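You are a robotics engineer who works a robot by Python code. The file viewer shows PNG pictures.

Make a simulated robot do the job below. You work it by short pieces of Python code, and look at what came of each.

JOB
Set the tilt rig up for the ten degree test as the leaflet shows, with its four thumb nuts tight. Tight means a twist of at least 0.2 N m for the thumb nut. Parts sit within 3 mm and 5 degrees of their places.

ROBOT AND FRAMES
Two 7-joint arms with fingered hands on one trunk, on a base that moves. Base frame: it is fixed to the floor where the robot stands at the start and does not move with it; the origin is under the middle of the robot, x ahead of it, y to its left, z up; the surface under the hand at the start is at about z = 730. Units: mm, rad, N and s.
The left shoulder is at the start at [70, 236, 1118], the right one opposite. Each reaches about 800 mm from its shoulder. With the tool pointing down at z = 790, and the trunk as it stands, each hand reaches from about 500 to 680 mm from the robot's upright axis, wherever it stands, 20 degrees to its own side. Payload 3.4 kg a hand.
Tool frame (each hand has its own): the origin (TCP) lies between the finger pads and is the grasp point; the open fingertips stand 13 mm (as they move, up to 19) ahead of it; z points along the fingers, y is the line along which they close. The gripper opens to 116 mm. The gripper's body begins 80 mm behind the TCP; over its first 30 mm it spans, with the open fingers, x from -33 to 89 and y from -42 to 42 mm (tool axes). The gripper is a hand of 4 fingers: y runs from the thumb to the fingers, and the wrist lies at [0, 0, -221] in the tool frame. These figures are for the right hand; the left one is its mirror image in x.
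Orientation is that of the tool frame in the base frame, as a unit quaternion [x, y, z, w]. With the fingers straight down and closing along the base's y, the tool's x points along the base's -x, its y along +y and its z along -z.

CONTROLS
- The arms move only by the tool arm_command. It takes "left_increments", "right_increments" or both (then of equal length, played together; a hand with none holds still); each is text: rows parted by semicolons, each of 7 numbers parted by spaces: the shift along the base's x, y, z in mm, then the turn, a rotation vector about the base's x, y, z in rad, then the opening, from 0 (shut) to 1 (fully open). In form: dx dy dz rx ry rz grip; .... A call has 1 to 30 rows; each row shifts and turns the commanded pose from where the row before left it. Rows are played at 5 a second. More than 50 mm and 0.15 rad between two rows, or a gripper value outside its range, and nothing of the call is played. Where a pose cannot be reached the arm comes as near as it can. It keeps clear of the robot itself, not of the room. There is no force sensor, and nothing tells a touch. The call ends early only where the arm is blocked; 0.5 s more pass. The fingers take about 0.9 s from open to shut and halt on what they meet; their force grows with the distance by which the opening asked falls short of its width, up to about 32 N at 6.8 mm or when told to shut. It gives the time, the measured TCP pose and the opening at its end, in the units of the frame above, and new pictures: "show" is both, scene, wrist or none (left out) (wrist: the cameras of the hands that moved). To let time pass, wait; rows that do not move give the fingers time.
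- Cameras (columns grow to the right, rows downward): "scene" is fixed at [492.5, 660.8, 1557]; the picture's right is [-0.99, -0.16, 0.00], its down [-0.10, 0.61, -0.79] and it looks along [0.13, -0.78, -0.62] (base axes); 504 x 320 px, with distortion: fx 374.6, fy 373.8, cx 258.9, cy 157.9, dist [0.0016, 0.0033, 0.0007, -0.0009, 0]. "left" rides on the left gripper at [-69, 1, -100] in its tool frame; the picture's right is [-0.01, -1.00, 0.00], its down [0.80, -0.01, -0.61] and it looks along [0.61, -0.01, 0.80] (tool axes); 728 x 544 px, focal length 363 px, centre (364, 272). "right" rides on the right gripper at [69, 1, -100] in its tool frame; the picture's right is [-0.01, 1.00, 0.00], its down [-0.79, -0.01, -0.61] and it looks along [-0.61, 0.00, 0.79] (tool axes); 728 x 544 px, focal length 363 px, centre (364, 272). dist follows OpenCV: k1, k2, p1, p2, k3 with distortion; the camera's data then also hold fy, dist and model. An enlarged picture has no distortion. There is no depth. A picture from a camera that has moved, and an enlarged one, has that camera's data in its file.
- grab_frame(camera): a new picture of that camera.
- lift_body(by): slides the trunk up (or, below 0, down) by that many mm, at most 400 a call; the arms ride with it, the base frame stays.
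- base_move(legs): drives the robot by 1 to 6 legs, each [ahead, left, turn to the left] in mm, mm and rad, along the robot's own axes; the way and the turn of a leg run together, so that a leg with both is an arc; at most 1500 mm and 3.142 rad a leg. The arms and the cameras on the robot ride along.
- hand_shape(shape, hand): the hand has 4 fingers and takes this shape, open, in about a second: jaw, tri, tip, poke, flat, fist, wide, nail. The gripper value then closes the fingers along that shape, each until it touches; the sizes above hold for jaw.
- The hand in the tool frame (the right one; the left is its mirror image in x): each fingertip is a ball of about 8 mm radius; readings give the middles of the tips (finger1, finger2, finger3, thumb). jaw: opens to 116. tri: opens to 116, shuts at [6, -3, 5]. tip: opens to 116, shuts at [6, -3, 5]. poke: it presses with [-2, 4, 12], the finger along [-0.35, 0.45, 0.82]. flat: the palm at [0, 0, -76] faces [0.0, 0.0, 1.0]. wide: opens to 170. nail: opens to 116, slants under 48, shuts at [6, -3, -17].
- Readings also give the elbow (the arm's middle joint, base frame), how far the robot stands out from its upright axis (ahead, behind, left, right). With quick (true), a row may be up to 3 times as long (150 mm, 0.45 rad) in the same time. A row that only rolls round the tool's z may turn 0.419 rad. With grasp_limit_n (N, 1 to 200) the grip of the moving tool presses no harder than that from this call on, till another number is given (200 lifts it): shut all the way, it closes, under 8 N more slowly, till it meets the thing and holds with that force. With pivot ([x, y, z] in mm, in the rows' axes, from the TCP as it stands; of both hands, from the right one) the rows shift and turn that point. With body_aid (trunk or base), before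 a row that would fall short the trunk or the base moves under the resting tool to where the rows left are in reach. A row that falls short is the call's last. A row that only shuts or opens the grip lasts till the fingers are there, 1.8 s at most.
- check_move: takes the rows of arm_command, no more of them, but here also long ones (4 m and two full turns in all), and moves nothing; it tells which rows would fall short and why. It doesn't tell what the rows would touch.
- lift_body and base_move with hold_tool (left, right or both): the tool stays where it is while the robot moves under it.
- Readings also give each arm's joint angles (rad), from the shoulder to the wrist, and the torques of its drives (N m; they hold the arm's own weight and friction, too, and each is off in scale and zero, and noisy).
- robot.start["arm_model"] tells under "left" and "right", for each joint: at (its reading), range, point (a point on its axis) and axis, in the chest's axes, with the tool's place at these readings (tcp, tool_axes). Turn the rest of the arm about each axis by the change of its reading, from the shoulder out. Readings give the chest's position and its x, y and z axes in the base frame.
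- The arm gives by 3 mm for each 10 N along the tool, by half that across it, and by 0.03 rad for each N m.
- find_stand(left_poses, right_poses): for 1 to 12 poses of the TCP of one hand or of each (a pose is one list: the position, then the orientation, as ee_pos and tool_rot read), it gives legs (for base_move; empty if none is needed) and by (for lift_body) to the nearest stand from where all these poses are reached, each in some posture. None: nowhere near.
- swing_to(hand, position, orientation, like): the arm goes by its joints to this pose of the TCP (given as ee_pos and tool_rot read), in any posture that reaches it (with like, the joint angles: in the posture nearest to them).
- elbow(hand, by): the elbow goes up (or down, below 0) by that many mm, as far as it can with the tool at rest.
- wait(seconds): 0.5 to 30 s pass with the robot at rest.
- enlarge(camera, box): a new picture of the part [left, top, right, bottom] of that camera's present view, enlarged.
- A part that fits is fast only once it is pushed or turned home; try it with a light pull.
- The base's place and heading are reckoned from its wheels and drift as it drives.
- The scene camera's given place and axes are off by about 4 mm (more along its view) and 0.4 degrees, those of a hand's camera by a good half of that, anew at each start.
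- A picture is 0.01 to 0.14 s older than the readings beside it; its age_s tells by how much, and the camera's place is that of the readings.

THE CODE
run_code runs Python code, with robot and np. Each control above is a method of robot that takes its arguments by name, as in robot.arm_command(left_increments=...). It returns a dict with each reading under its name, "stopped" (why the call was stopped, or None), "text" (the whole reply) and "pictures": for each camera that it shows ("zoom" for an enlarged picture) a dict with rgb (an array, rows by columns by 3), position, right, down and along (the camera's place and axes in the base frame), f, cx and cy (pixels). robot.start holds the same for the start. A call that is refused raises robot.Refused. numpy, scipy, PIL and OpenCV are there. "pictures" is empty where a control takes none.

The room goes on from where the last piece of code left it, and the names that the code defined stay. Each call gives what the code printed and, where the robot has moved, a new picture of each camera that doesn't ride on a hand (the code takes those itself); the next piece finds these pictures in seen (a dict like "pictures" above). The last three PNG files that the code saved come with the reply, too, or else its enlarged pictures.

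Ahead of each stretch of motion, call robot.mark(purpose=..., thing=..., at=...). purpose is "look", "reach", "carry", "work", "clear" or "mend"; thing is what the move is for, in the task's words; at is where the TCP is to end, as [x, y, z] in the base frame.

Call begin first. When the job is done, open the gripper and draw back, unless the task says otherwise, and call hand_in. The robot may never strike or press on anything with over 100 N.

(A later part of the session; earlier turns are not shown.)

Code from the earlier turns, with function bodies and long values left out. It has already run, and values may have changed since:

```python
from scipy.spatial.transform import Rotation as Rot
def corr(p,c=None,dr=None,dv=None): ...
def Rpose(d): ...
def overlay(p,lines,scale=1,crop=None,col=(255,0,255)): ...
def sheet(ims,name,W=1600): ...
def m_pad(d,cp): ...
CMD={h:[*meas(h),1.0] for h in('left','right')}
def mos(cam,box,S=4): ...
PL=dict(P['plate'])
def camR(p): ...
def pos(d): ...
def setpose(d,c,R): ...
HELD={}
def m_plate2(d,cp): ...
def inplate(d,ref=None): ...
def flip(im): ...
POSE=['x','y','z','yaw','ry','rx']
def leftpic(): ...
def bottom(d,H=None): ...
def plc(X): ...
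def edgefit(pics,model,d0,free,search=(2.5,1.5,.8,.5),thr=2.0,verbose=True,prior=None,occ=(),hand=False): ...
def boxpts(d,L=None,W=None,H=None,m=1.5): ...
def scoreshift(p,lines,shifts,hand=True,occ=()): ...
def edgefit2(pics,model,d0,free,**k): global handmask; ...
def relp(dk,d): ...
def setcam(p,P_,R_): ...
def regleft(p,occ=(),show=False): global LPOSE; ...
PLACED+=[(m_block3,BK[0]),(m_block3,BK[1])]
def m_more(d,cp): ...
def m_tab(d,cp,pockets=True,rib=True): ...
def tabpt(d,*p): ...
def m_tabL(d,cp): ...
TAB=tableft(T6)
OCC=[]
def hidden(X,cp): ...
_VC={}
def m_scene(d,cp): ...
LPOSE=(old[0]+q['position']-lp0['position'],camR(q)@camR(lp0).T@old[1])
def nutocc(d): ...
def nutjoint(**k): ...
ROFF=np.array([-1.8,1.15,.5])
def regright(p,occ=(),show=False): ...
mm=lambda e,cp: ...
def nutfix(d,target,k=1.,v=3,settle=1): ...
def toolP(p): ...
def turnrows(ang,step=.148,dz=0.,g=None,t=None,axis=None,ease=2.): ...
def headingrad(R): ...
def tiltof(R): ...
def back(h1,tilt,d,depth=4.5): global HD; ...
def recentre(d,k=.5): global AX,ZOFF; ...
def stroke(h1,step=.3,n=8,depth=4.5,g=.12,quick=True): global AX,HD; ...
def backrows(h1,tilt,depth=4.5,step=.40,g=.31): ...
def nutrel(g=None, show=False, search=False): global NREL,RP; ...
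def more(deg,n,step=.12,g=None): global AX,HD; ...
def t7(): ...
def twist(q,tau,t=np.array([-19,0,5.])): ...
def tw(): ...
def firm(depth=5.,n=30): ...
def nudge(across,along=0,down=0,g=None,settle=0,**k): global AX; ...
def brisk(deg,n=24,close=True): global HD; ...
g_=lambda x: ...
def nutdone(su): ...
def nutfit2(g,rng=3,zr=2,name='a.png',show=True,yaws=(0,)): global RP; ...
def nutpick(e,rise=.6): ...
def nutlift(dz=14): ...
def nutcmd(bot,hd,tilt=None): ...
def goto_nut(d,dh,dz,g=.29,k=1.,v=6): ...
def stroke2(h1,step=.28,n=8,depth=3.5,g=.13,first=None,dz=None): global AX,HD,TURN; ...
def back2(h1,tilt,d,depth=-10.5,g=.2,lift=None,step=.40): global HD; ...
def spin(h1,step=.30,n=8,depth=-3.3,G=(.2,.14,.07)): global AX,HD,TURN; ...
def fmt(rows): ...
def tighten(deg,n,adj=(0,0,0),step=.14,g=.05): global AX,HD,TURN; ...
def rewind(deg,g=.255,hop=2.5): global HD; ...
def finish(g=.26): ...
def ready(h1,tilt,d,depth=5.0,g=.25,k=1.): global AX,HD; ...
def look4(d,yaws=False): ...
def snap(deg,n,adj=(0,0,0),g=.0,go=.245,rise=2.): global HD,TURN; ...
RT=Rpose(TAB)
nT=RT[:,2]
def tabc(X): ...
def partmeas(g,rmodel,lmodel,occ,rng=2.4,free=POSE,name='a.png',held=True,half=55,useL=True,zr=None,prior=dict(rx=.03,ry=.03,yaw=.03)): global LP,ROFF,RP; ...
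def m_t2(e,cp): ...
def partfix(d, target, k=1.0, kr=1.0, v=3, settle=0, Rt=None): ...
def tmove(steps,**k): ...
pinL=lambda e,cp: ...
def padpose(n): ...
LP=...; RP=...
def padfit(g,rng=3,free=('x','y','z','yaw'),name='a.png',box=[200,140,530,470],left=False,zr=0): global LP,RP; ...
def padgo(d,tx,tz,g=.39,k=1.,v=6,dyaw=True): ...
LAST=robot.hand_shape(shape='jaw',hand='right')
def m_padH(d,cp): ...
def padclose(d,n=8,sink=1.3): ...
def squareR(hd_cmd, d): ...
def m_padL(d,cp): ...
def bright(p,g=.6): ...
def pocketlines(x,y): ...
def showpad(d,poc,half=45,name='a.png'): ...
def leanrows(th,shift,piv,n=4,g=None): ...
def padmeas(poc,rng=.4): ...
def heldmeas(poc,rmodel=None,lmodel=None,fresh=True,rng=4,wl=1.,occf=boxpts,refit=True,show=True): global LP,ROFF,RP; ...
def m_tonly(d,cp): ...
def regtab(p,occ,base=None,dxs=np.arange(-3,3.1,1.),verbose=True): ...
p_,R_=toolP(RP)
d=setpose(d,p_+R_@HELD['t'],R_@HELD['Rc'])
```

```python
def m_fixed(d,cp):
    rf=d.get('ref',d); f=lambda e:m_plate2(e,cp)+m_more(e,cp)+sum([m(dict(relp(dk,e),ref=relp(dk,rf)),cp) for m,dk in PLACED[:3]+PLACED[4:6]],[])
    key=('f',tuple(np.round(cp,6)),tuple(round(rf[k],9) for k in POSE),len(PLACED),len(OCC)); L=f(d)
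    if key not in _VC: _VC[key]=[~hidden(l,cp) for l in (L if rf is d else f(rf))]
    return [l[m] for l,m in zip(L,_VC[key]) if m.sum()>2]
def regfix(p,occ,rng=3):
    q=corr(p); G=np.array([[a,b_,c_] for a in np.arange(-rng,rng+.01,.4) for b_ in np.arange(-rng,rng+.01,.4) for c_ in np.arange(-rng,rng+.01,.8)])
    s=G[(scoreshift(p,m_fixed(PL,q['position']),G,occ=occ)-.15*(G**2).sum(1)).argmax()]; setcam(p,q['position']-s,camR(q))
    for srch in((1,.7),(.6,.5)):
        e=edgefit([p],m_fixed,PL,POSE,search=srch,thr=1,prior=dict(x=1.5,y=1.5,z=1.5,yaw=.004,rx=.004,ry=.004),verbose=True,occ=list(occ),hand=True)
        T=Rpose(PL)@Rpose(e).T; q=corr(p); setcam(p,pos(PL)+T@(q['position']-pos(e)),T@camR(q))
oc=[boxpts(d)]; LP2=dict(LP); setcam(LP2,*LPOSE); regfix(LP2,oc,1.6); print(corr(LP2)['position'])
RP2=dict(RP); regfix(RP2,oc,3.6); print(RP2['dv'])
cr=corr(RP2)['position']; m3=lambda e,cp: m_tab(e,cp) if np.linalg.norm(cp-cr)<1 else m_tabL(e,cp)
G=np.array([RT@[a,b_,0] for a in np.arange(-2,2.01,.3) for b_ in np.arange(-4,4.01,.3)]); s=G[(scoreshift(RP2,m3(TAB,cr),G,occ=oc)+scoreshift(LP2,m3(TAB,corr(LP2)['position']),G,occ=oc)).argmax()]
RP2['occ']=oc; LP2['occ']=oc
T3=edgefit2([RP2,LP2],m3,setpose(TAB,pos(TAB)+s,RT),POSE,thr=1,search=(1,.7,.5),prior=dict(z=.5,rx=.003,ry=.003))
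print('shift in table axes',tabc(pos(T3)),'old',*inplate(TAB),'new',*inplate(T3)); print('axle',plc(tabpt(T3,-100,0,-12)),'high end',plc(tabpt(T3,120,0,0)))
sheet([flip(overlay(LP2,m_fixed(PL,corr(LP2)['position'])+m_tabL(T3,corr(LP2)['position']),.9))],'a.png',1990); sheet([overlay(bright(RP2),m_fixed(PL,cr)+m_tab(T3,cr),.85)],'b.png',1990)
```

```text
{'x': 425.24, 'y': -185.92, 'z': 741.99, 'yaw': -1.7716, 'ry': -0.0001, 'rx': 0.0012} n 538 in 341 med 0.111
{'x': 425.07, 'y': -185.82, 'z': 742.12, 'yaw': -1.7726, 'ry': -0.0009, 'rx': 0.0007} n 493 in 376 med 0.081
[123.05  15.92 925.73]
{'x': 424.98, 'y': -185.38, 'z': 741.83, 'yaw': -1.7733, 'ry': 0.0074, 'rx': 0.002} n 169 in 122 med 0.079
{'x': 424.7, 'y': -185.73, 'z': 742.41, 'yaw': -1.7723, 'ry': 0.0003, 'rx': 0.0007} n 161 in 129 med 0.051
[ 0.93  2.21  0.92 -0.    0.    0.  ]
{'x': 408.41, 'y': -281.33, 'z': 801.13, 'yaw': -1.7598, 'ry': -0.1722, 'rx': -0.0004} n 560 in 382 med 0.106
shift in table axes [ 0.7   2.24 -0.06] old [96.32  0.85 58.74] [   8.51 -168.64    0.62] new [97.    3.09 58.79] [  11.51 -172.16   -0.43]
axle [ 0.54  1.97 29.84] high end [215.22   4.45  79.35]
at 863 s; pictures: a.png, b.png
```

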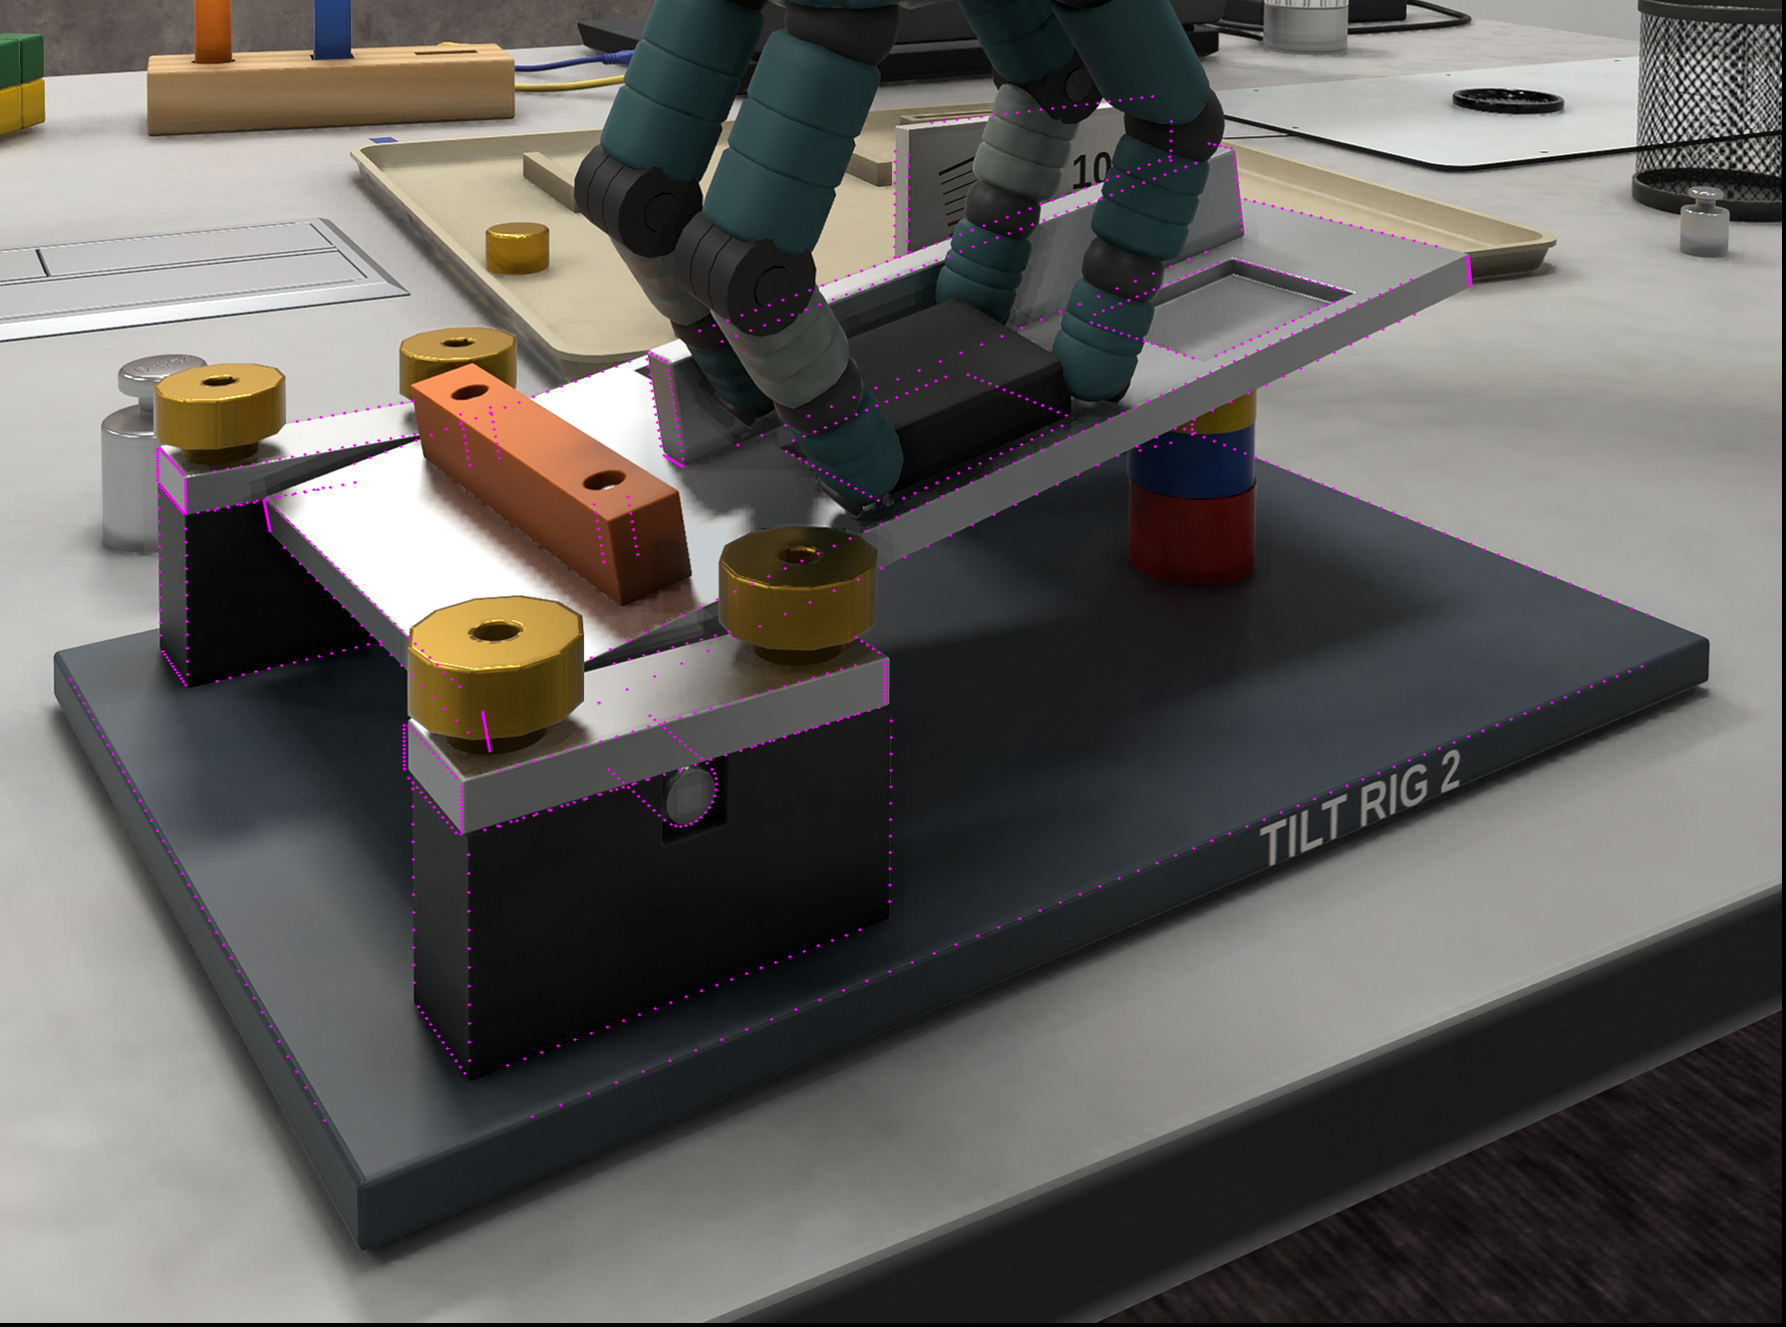

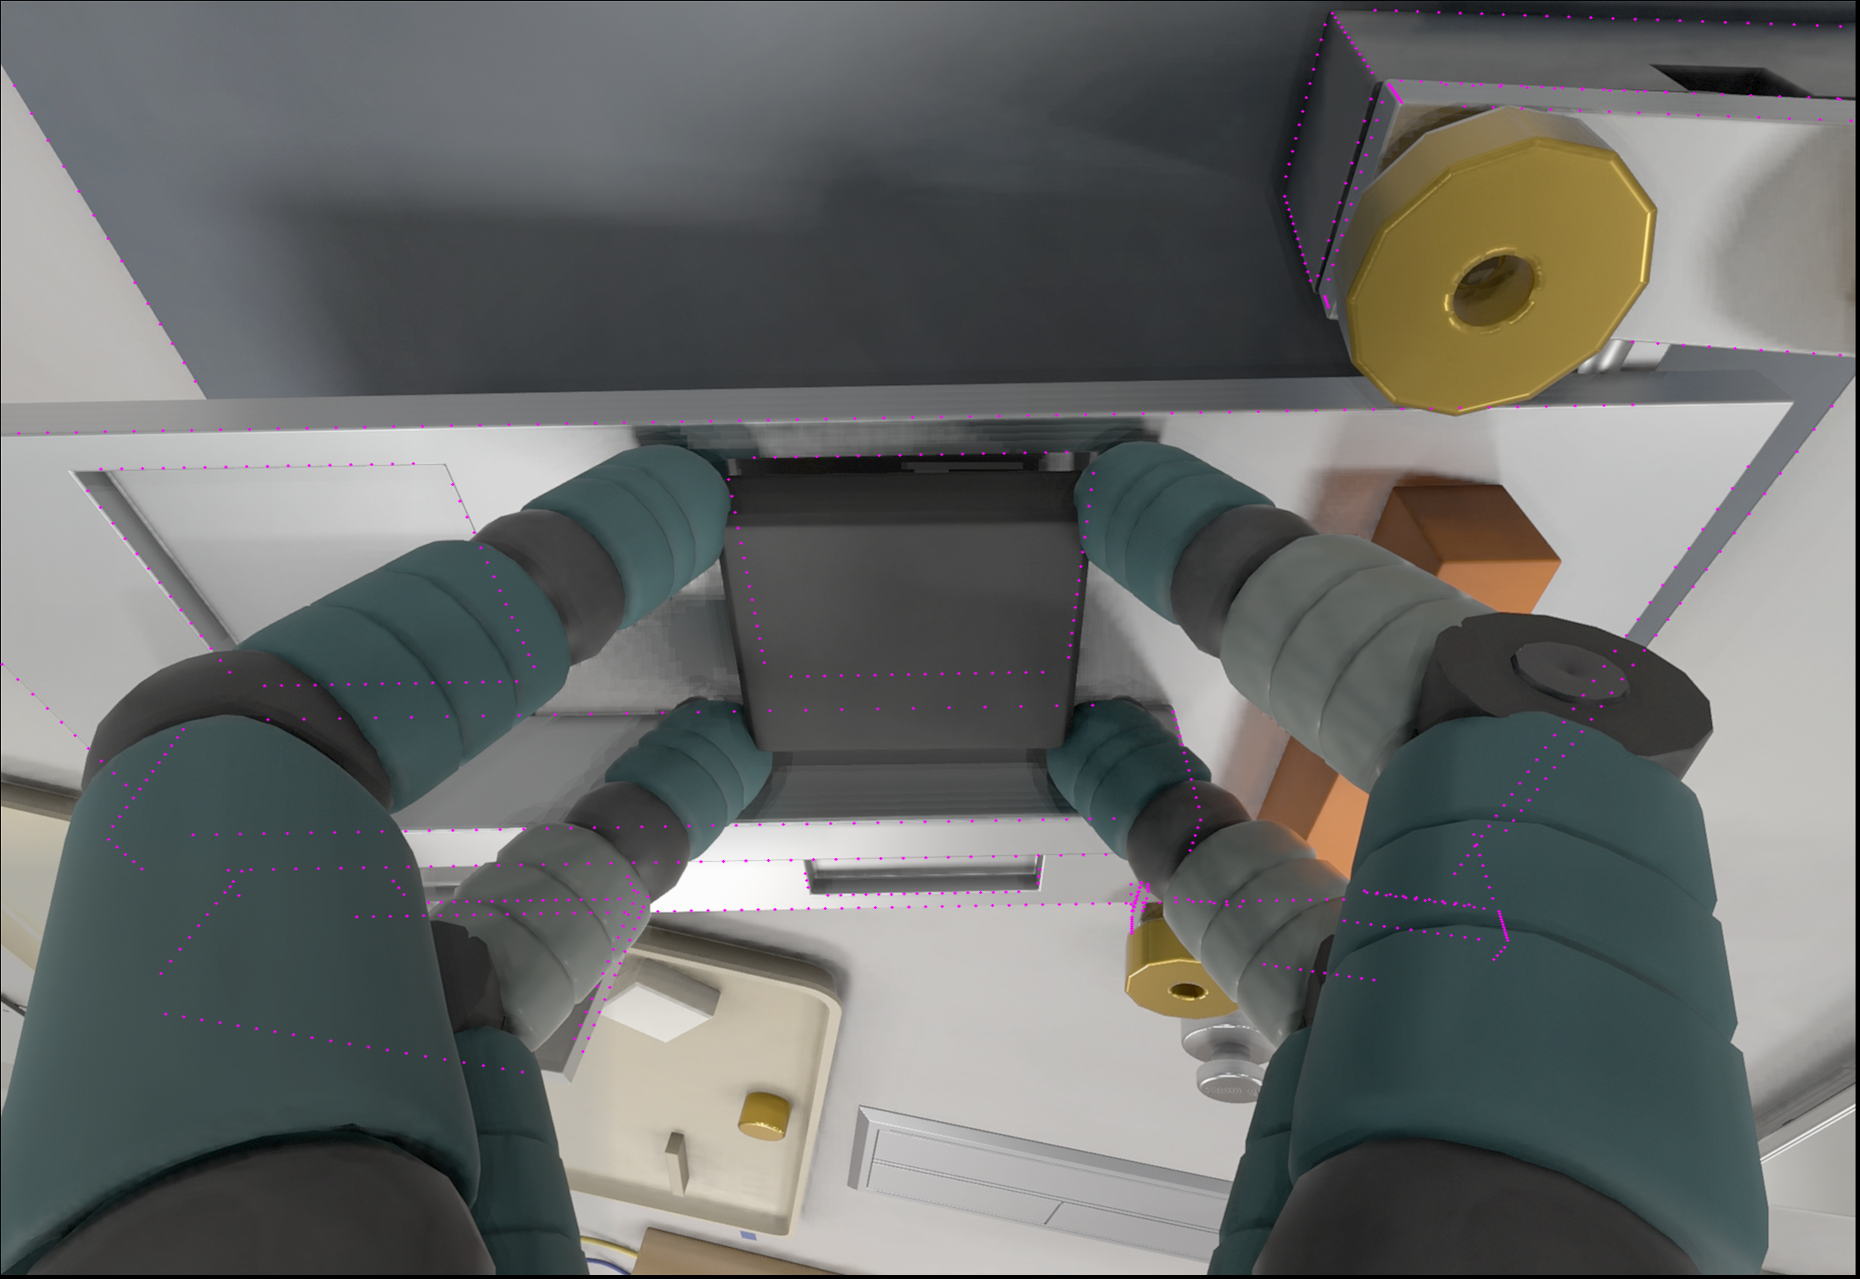

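```python
def settab(Tn):
    global TAB,RT,nT
    T=Rpose(Tn)@Rpose(TAB).T; mv=lambda e:setpose(e,pos(Tn)+T@(pos(e)-pos(TAB)),T@Rpose(e))
    for i in [3]+list(range(6,len(PLACED))): PLACED[i]=(PLACED[i][0],mv(PLACED[i][1]))
    for i,(c,R,h) in enumerate(OCC):
        if abs(R[:,2]@RT[:,2])>.999 or abs(R[:,0]@RT[:,2])>.999: OCC[i]=(pos(Tn)+T@(c-pos(TAB)),T@R,h)
    TAB=dict(TAB,**{k:Tn[k] for k in POSE}); RT=Rpose(TAB); nT=RT[:,2]; _VC.clear()
settab(T3); LPOSE=(corr(LP2)['position'],camR(corr(LP2))); ROFF=RP2['dv'][:3].copy()
def corners(d,poc):
    C=np.array([tabc(tabpt(d,sx*22,sy*18,-d['H'])) for sx in(-1,1) for sy in(-1,1)]); C=C[np.lexsort((C[:,0],np.round(C[:,1]/20)))]; print('bottom corners from the pocket centre',(C-[poc[0],poc[1],0]).round(2).tolist())
RP=RP2; LP=LP2; p_,R_=toolP(RP); d=setpose(d,p_+R_@HELD['t'],R_@HELD['Rc']); print(tabc(bottom(d))); corners(d,(-15,-31)); showpad(d,(-15,-31))
```

```text
[-13.78 -30.55   3.7 ]
bottom corners from the pocket centre [[-20.83, -17.26, 0.88], [23.17, -17.39, 0.86], [-20.72, 18.29, 6.54], [23.28, 18.16, 6.52]]
at 863 s; pictures: a.png
```

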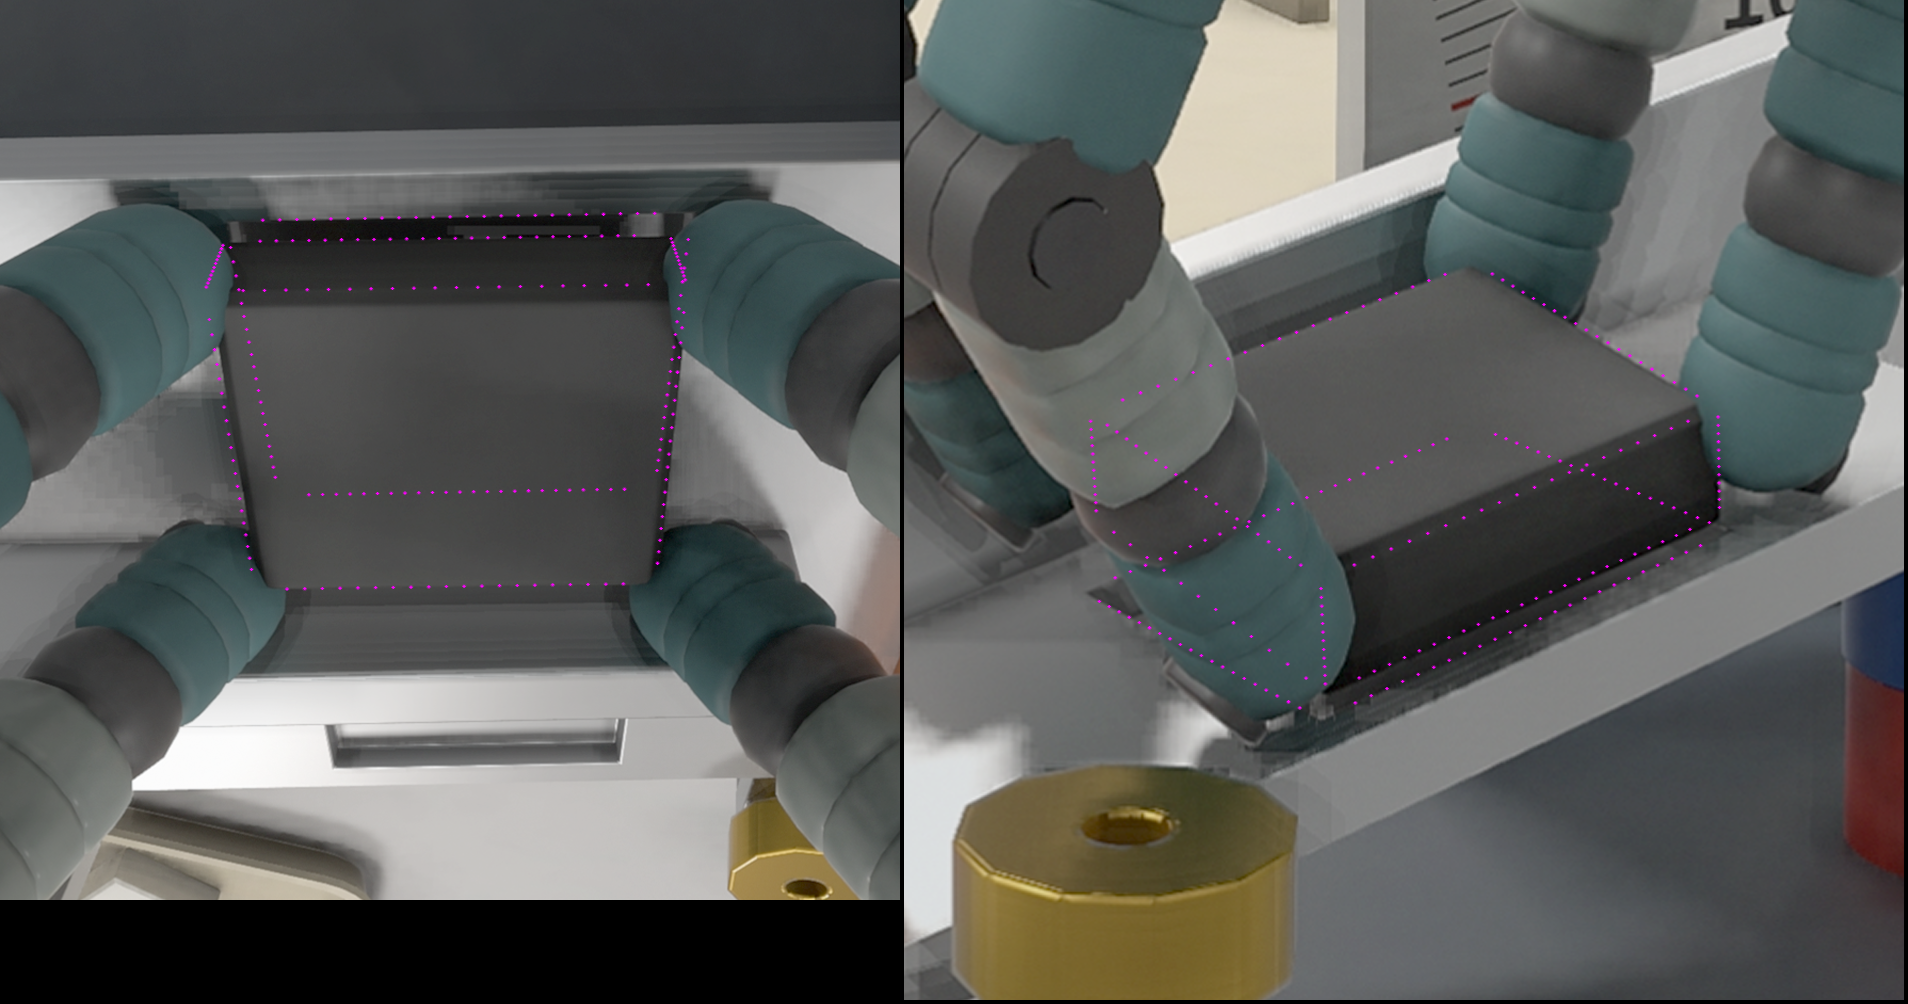

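```python
def padmeas(poc,show=True,left=True):
    global RP,LP,ROFF,LPOSE
    RP=mos('right',[0,0,728,500],3); LP=leftpic(); RP.pop('dv',None)
    p_,R_=toolP(RP); dr=setpose(HELD['d'],p_+R_@HELD['t'],R_@HELD['Rc'])
    dr=edgefit([RP],m_padH,dr,POSE,thr=1,search=(.8,.6,.4),hand=True,verbose=False,prior=dict(x=.6,y=.6,z=.3,rx=.004,ry=.004,yaw=.01)); HELD.update(t=R_.T@(pos(dr)-p_),Rc=R_.T@Rpose(dr))
    oc=[boxpts(setpose(dr,pos(dr)+ROFF,Rpose(dr)))]; dv=regtab(RP,oc,verbose=False); ROFF=dv[:3].copy(); p_,R_=toolP(RP); d=setpose(dr,p_+R_@HELD['t'],R_@HELD['Rc'])
    regleft(LP,occ=[boxpts(d)])
    e=Rot.from_matrix(RT.T@Rpose(d)).as_euler('ZYX'); zn=RT.T@Rpose(d)[:,2]
    print('bottom',tabc(bottom(d)),'yaw %.1f'%(((e[0]+np.pi/4)%(np.pi/2)-np.pi/4)*1e3),'lean',zn[:2]*1e3,'in tool',HELD['t'],'cam off',ROFF); corners(d,poc)
    if show: showpad(d,poc)
    return d
tmove([(-.7,-.4,-.1),(-1.1,-.6,-.6)]); d=padmeas((-15,-31)); print(LAST['right_joint torques'])
```

```text
r t 864.0 pos [ 381.1 -259.5  815.2] err [-0.55  0.03  1.38] rot err [-2.2   0.9  -2.89] hd 170.2 gap 41.1 q [ 1.29  0.3  -1.61  1.94  1.32 -1.78  0.95] chest [ 104.8 -441.6 1117.5] 
bottom [-14.1  -30.95   3.62] yaw -4.9 lean [   3.72 -160.69] in tool [ 3.04 -0.35  2.41] cam off [-0.42 -0.57  0.54]
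bottom corners from the pocket centre [[-21.2, -17.61, 0.83], [22.8, -17.83, 0.63], [-21.0, 17.92, 6.62], [23.0, 17.7, 6.42]]
[9.98, -0.96, 6.03, 0.69, -0.33, -0.37, 0.09]
at 864 s; pictures: scene, a.png
```

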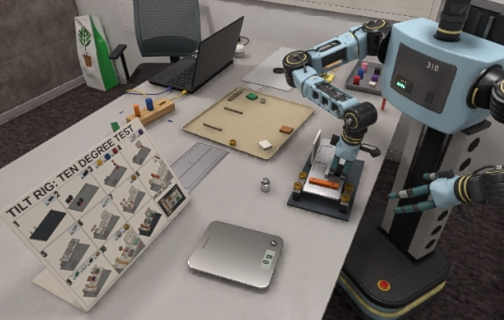

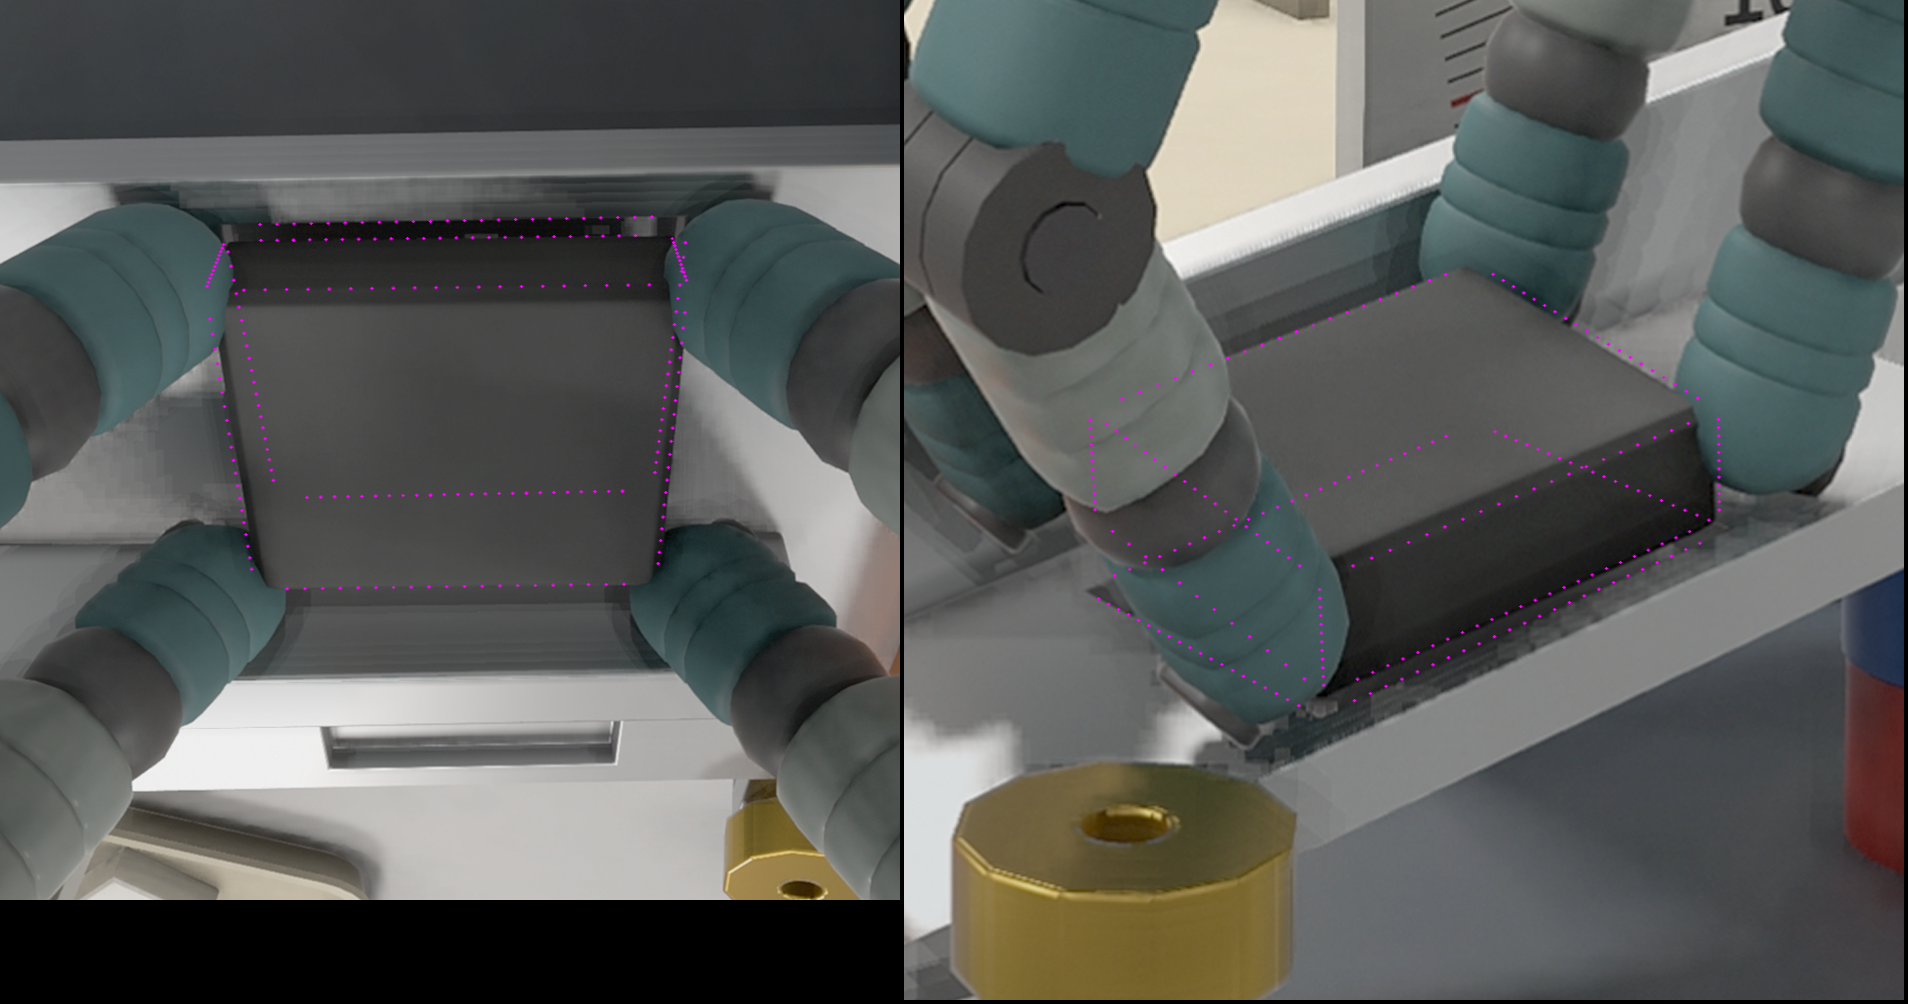

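```python
import inspect
d=padmeas((-15,-31))
```

```text
bottom [-14.07 -30.91   3.55] yaw -5.0 lean [   3.96 -160.94] in tool [ 3.   -0.38  2.48] cam off [-0.44 -0.57  0.53]
bottom corners from the pocket centre [[-21.17, -17.56, 0.76], [22.83, -17.78, 0.55], [-20.96, 17.97, 6.55], [23.04, 17.75, 6.34]]
at 864 s; pictures: a.png
```

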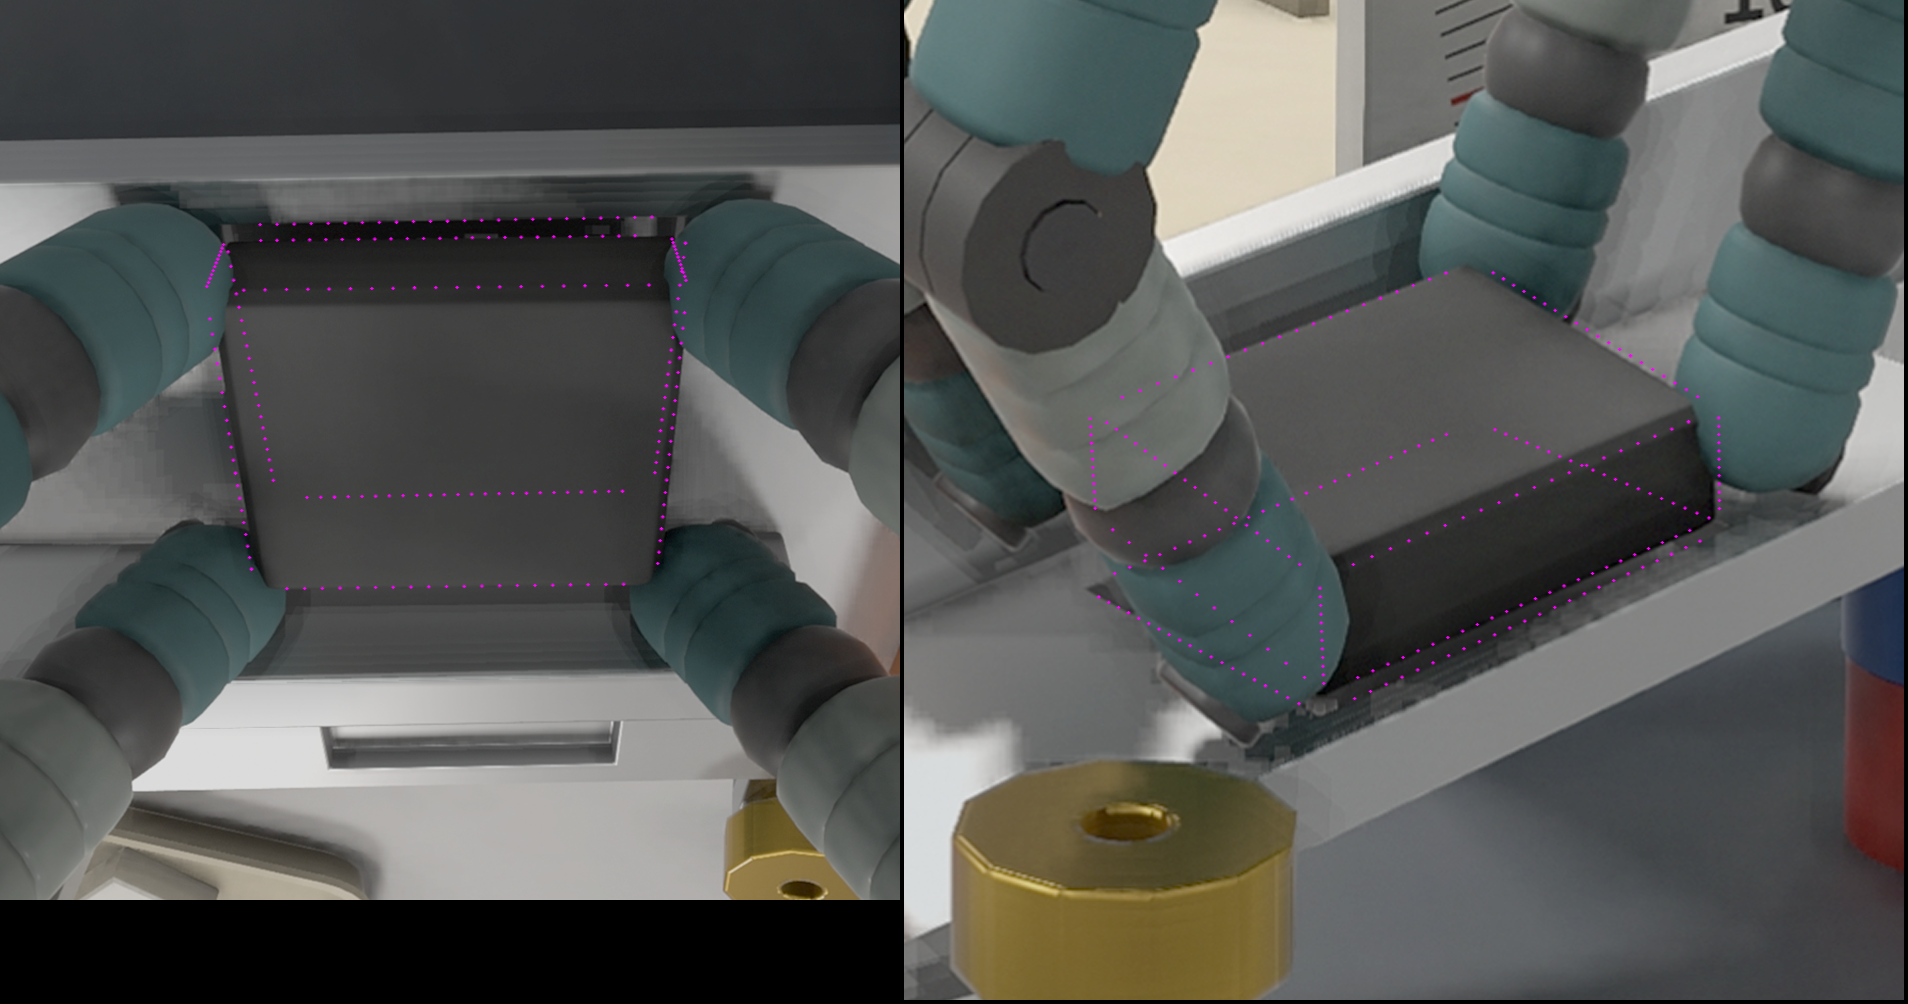

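```python
robot.mark(purpose='carry',thing='black pad',at=list(CMD['right'][0]+RT@[-.9,0,-.3]))
tmove([(-.5,0,0),(-.95,0,-.3)])
d=padmeas((-15,-31))
```

```text
r t 864.4 pos [ 381.1 -259.3  815.1] err [-0.71 -0.64  1.74] rot err [-2.05  0.73 -4.87] hd 170.1 gap 41.1 q [ 1.29  0.3  -1.61  1.94  1.32 -1.78  0.95] chest [ 104.9 -441.5 1117.5] 
bottom [-14.31 -30.91   3.48] yaw -6.1 lean [   3.85 -161.9 ] in tool [ 2.95 -0.41  2.55] cam off [-0.49 -0.42  0.51]
bottom corners from the pocket centre [[-21.43, -17.53, 0.68], [22.57, -17.8, 0.46], [-21.18, 17.99, 6.5], [22.82, 17.72, 6.29]]
at 864 s; pictures: scene, a.png
```

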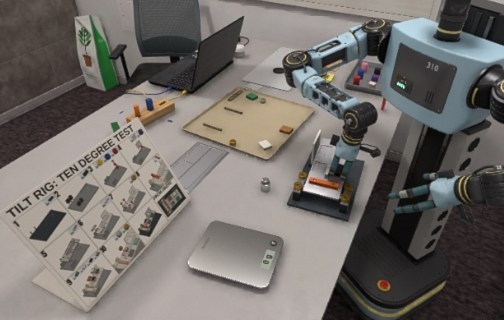

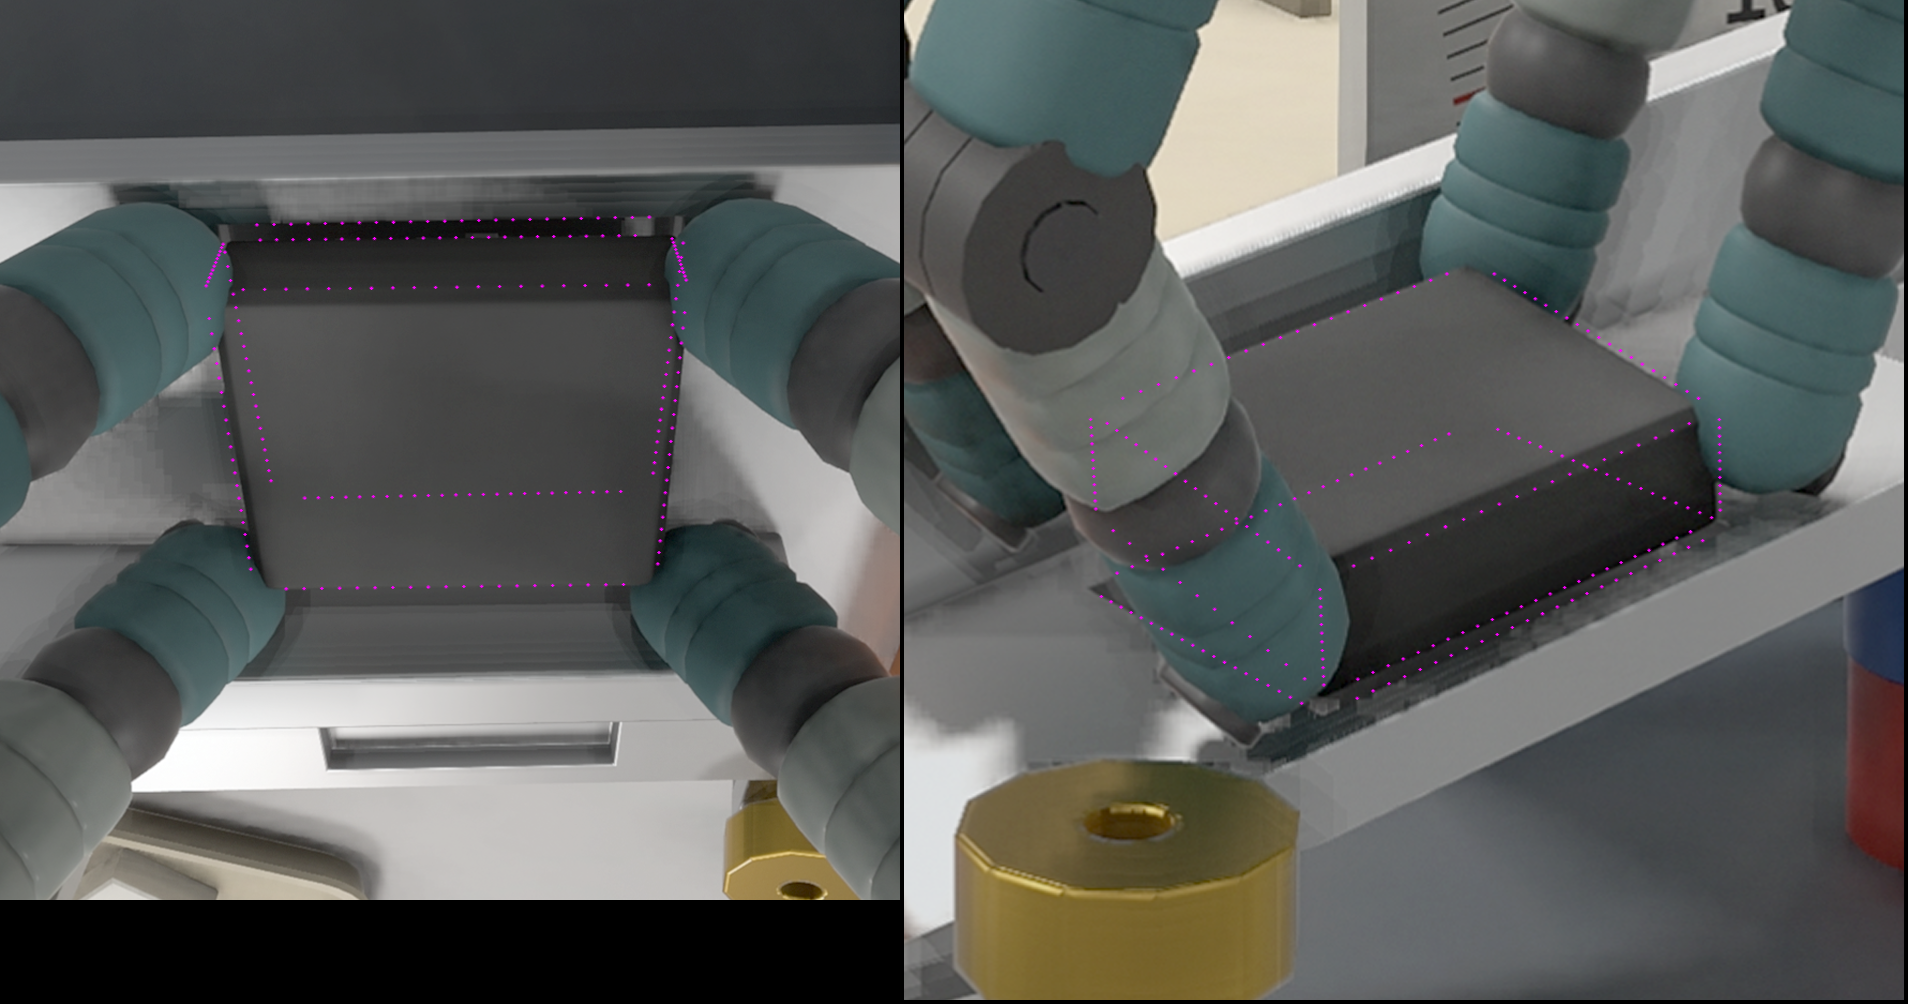

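```python
robot.mark(purpose='clear',thing='black pad',at=list(CMD['right'][0]+RT@[-.5,-.6,1]))
tmove([(-.3,0,0,.33),(-.5,-.1,.2,.39),(-.5,-.3,.6,.46),(-.5,-.6,1.,.50)])
def padseat(poc,name='a.png',g=None):
    global RP,LP,ROFF
    RP=mos('right',[0,0,728,500],3); LP=leftpic(); RP.pop('dv',None)
    g=g or setpose(HELD['d'],tabpt(TAB,poc[0],poc[1],7.9),RT); oc=[boxpts(g)]
    dv=regtab(RP,oc,verbose=False); ROFF=dv[:3].copy(); regleft(LP,occ=oc)
    d=edgefit([RP,LP],m_pad,g,POSE,thr=1,search=(1.5,1,.6,.4),hand=True,verbose=False,prior=dict(rx=.1,ry=.1))
    e=Rot.from_matrix(RT.T@Rpose(d)).as_euler('ZYX'); zn=RT.T@Rpose(d)[:,2]
    print('top',tabc(pos(d)),'yaw %.1f'%(((e[0]+np.pi/4)%(np.pi/2)-np.pi/4)*1e3),'lean',zn[:2]*1e3,'cam off',ROFF); corners(d,poc); showpad(d,poc,name=name); return d
d=padseat((-15,-31))
```

```text
r t 866.5 pos [ 381.2 -257.3  815.3] err [-0.15  0.6   1.04] rot err [-4.03  0.91 -5.01] hd 170.1 gap 52.8 q [ 1.3   0.3  -1.6   1.93  1.32 -1.78  0.95] chest [ 104.8 -441.4 1117.4] 
top [-14.16 -30.88   7.82] yaw -0.4 lean [  4.64 -26.37] cam off [0.62 1.07 3.71]
bottom corners from the pocket centre [[-21.22, -17.58, -3.43], [22.78, -17.6, -3.63], [-21.2, 18.41, -2.48], [22.8, 18.39, -2.68]]
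at 866 s; pictures: scene, a.png
```

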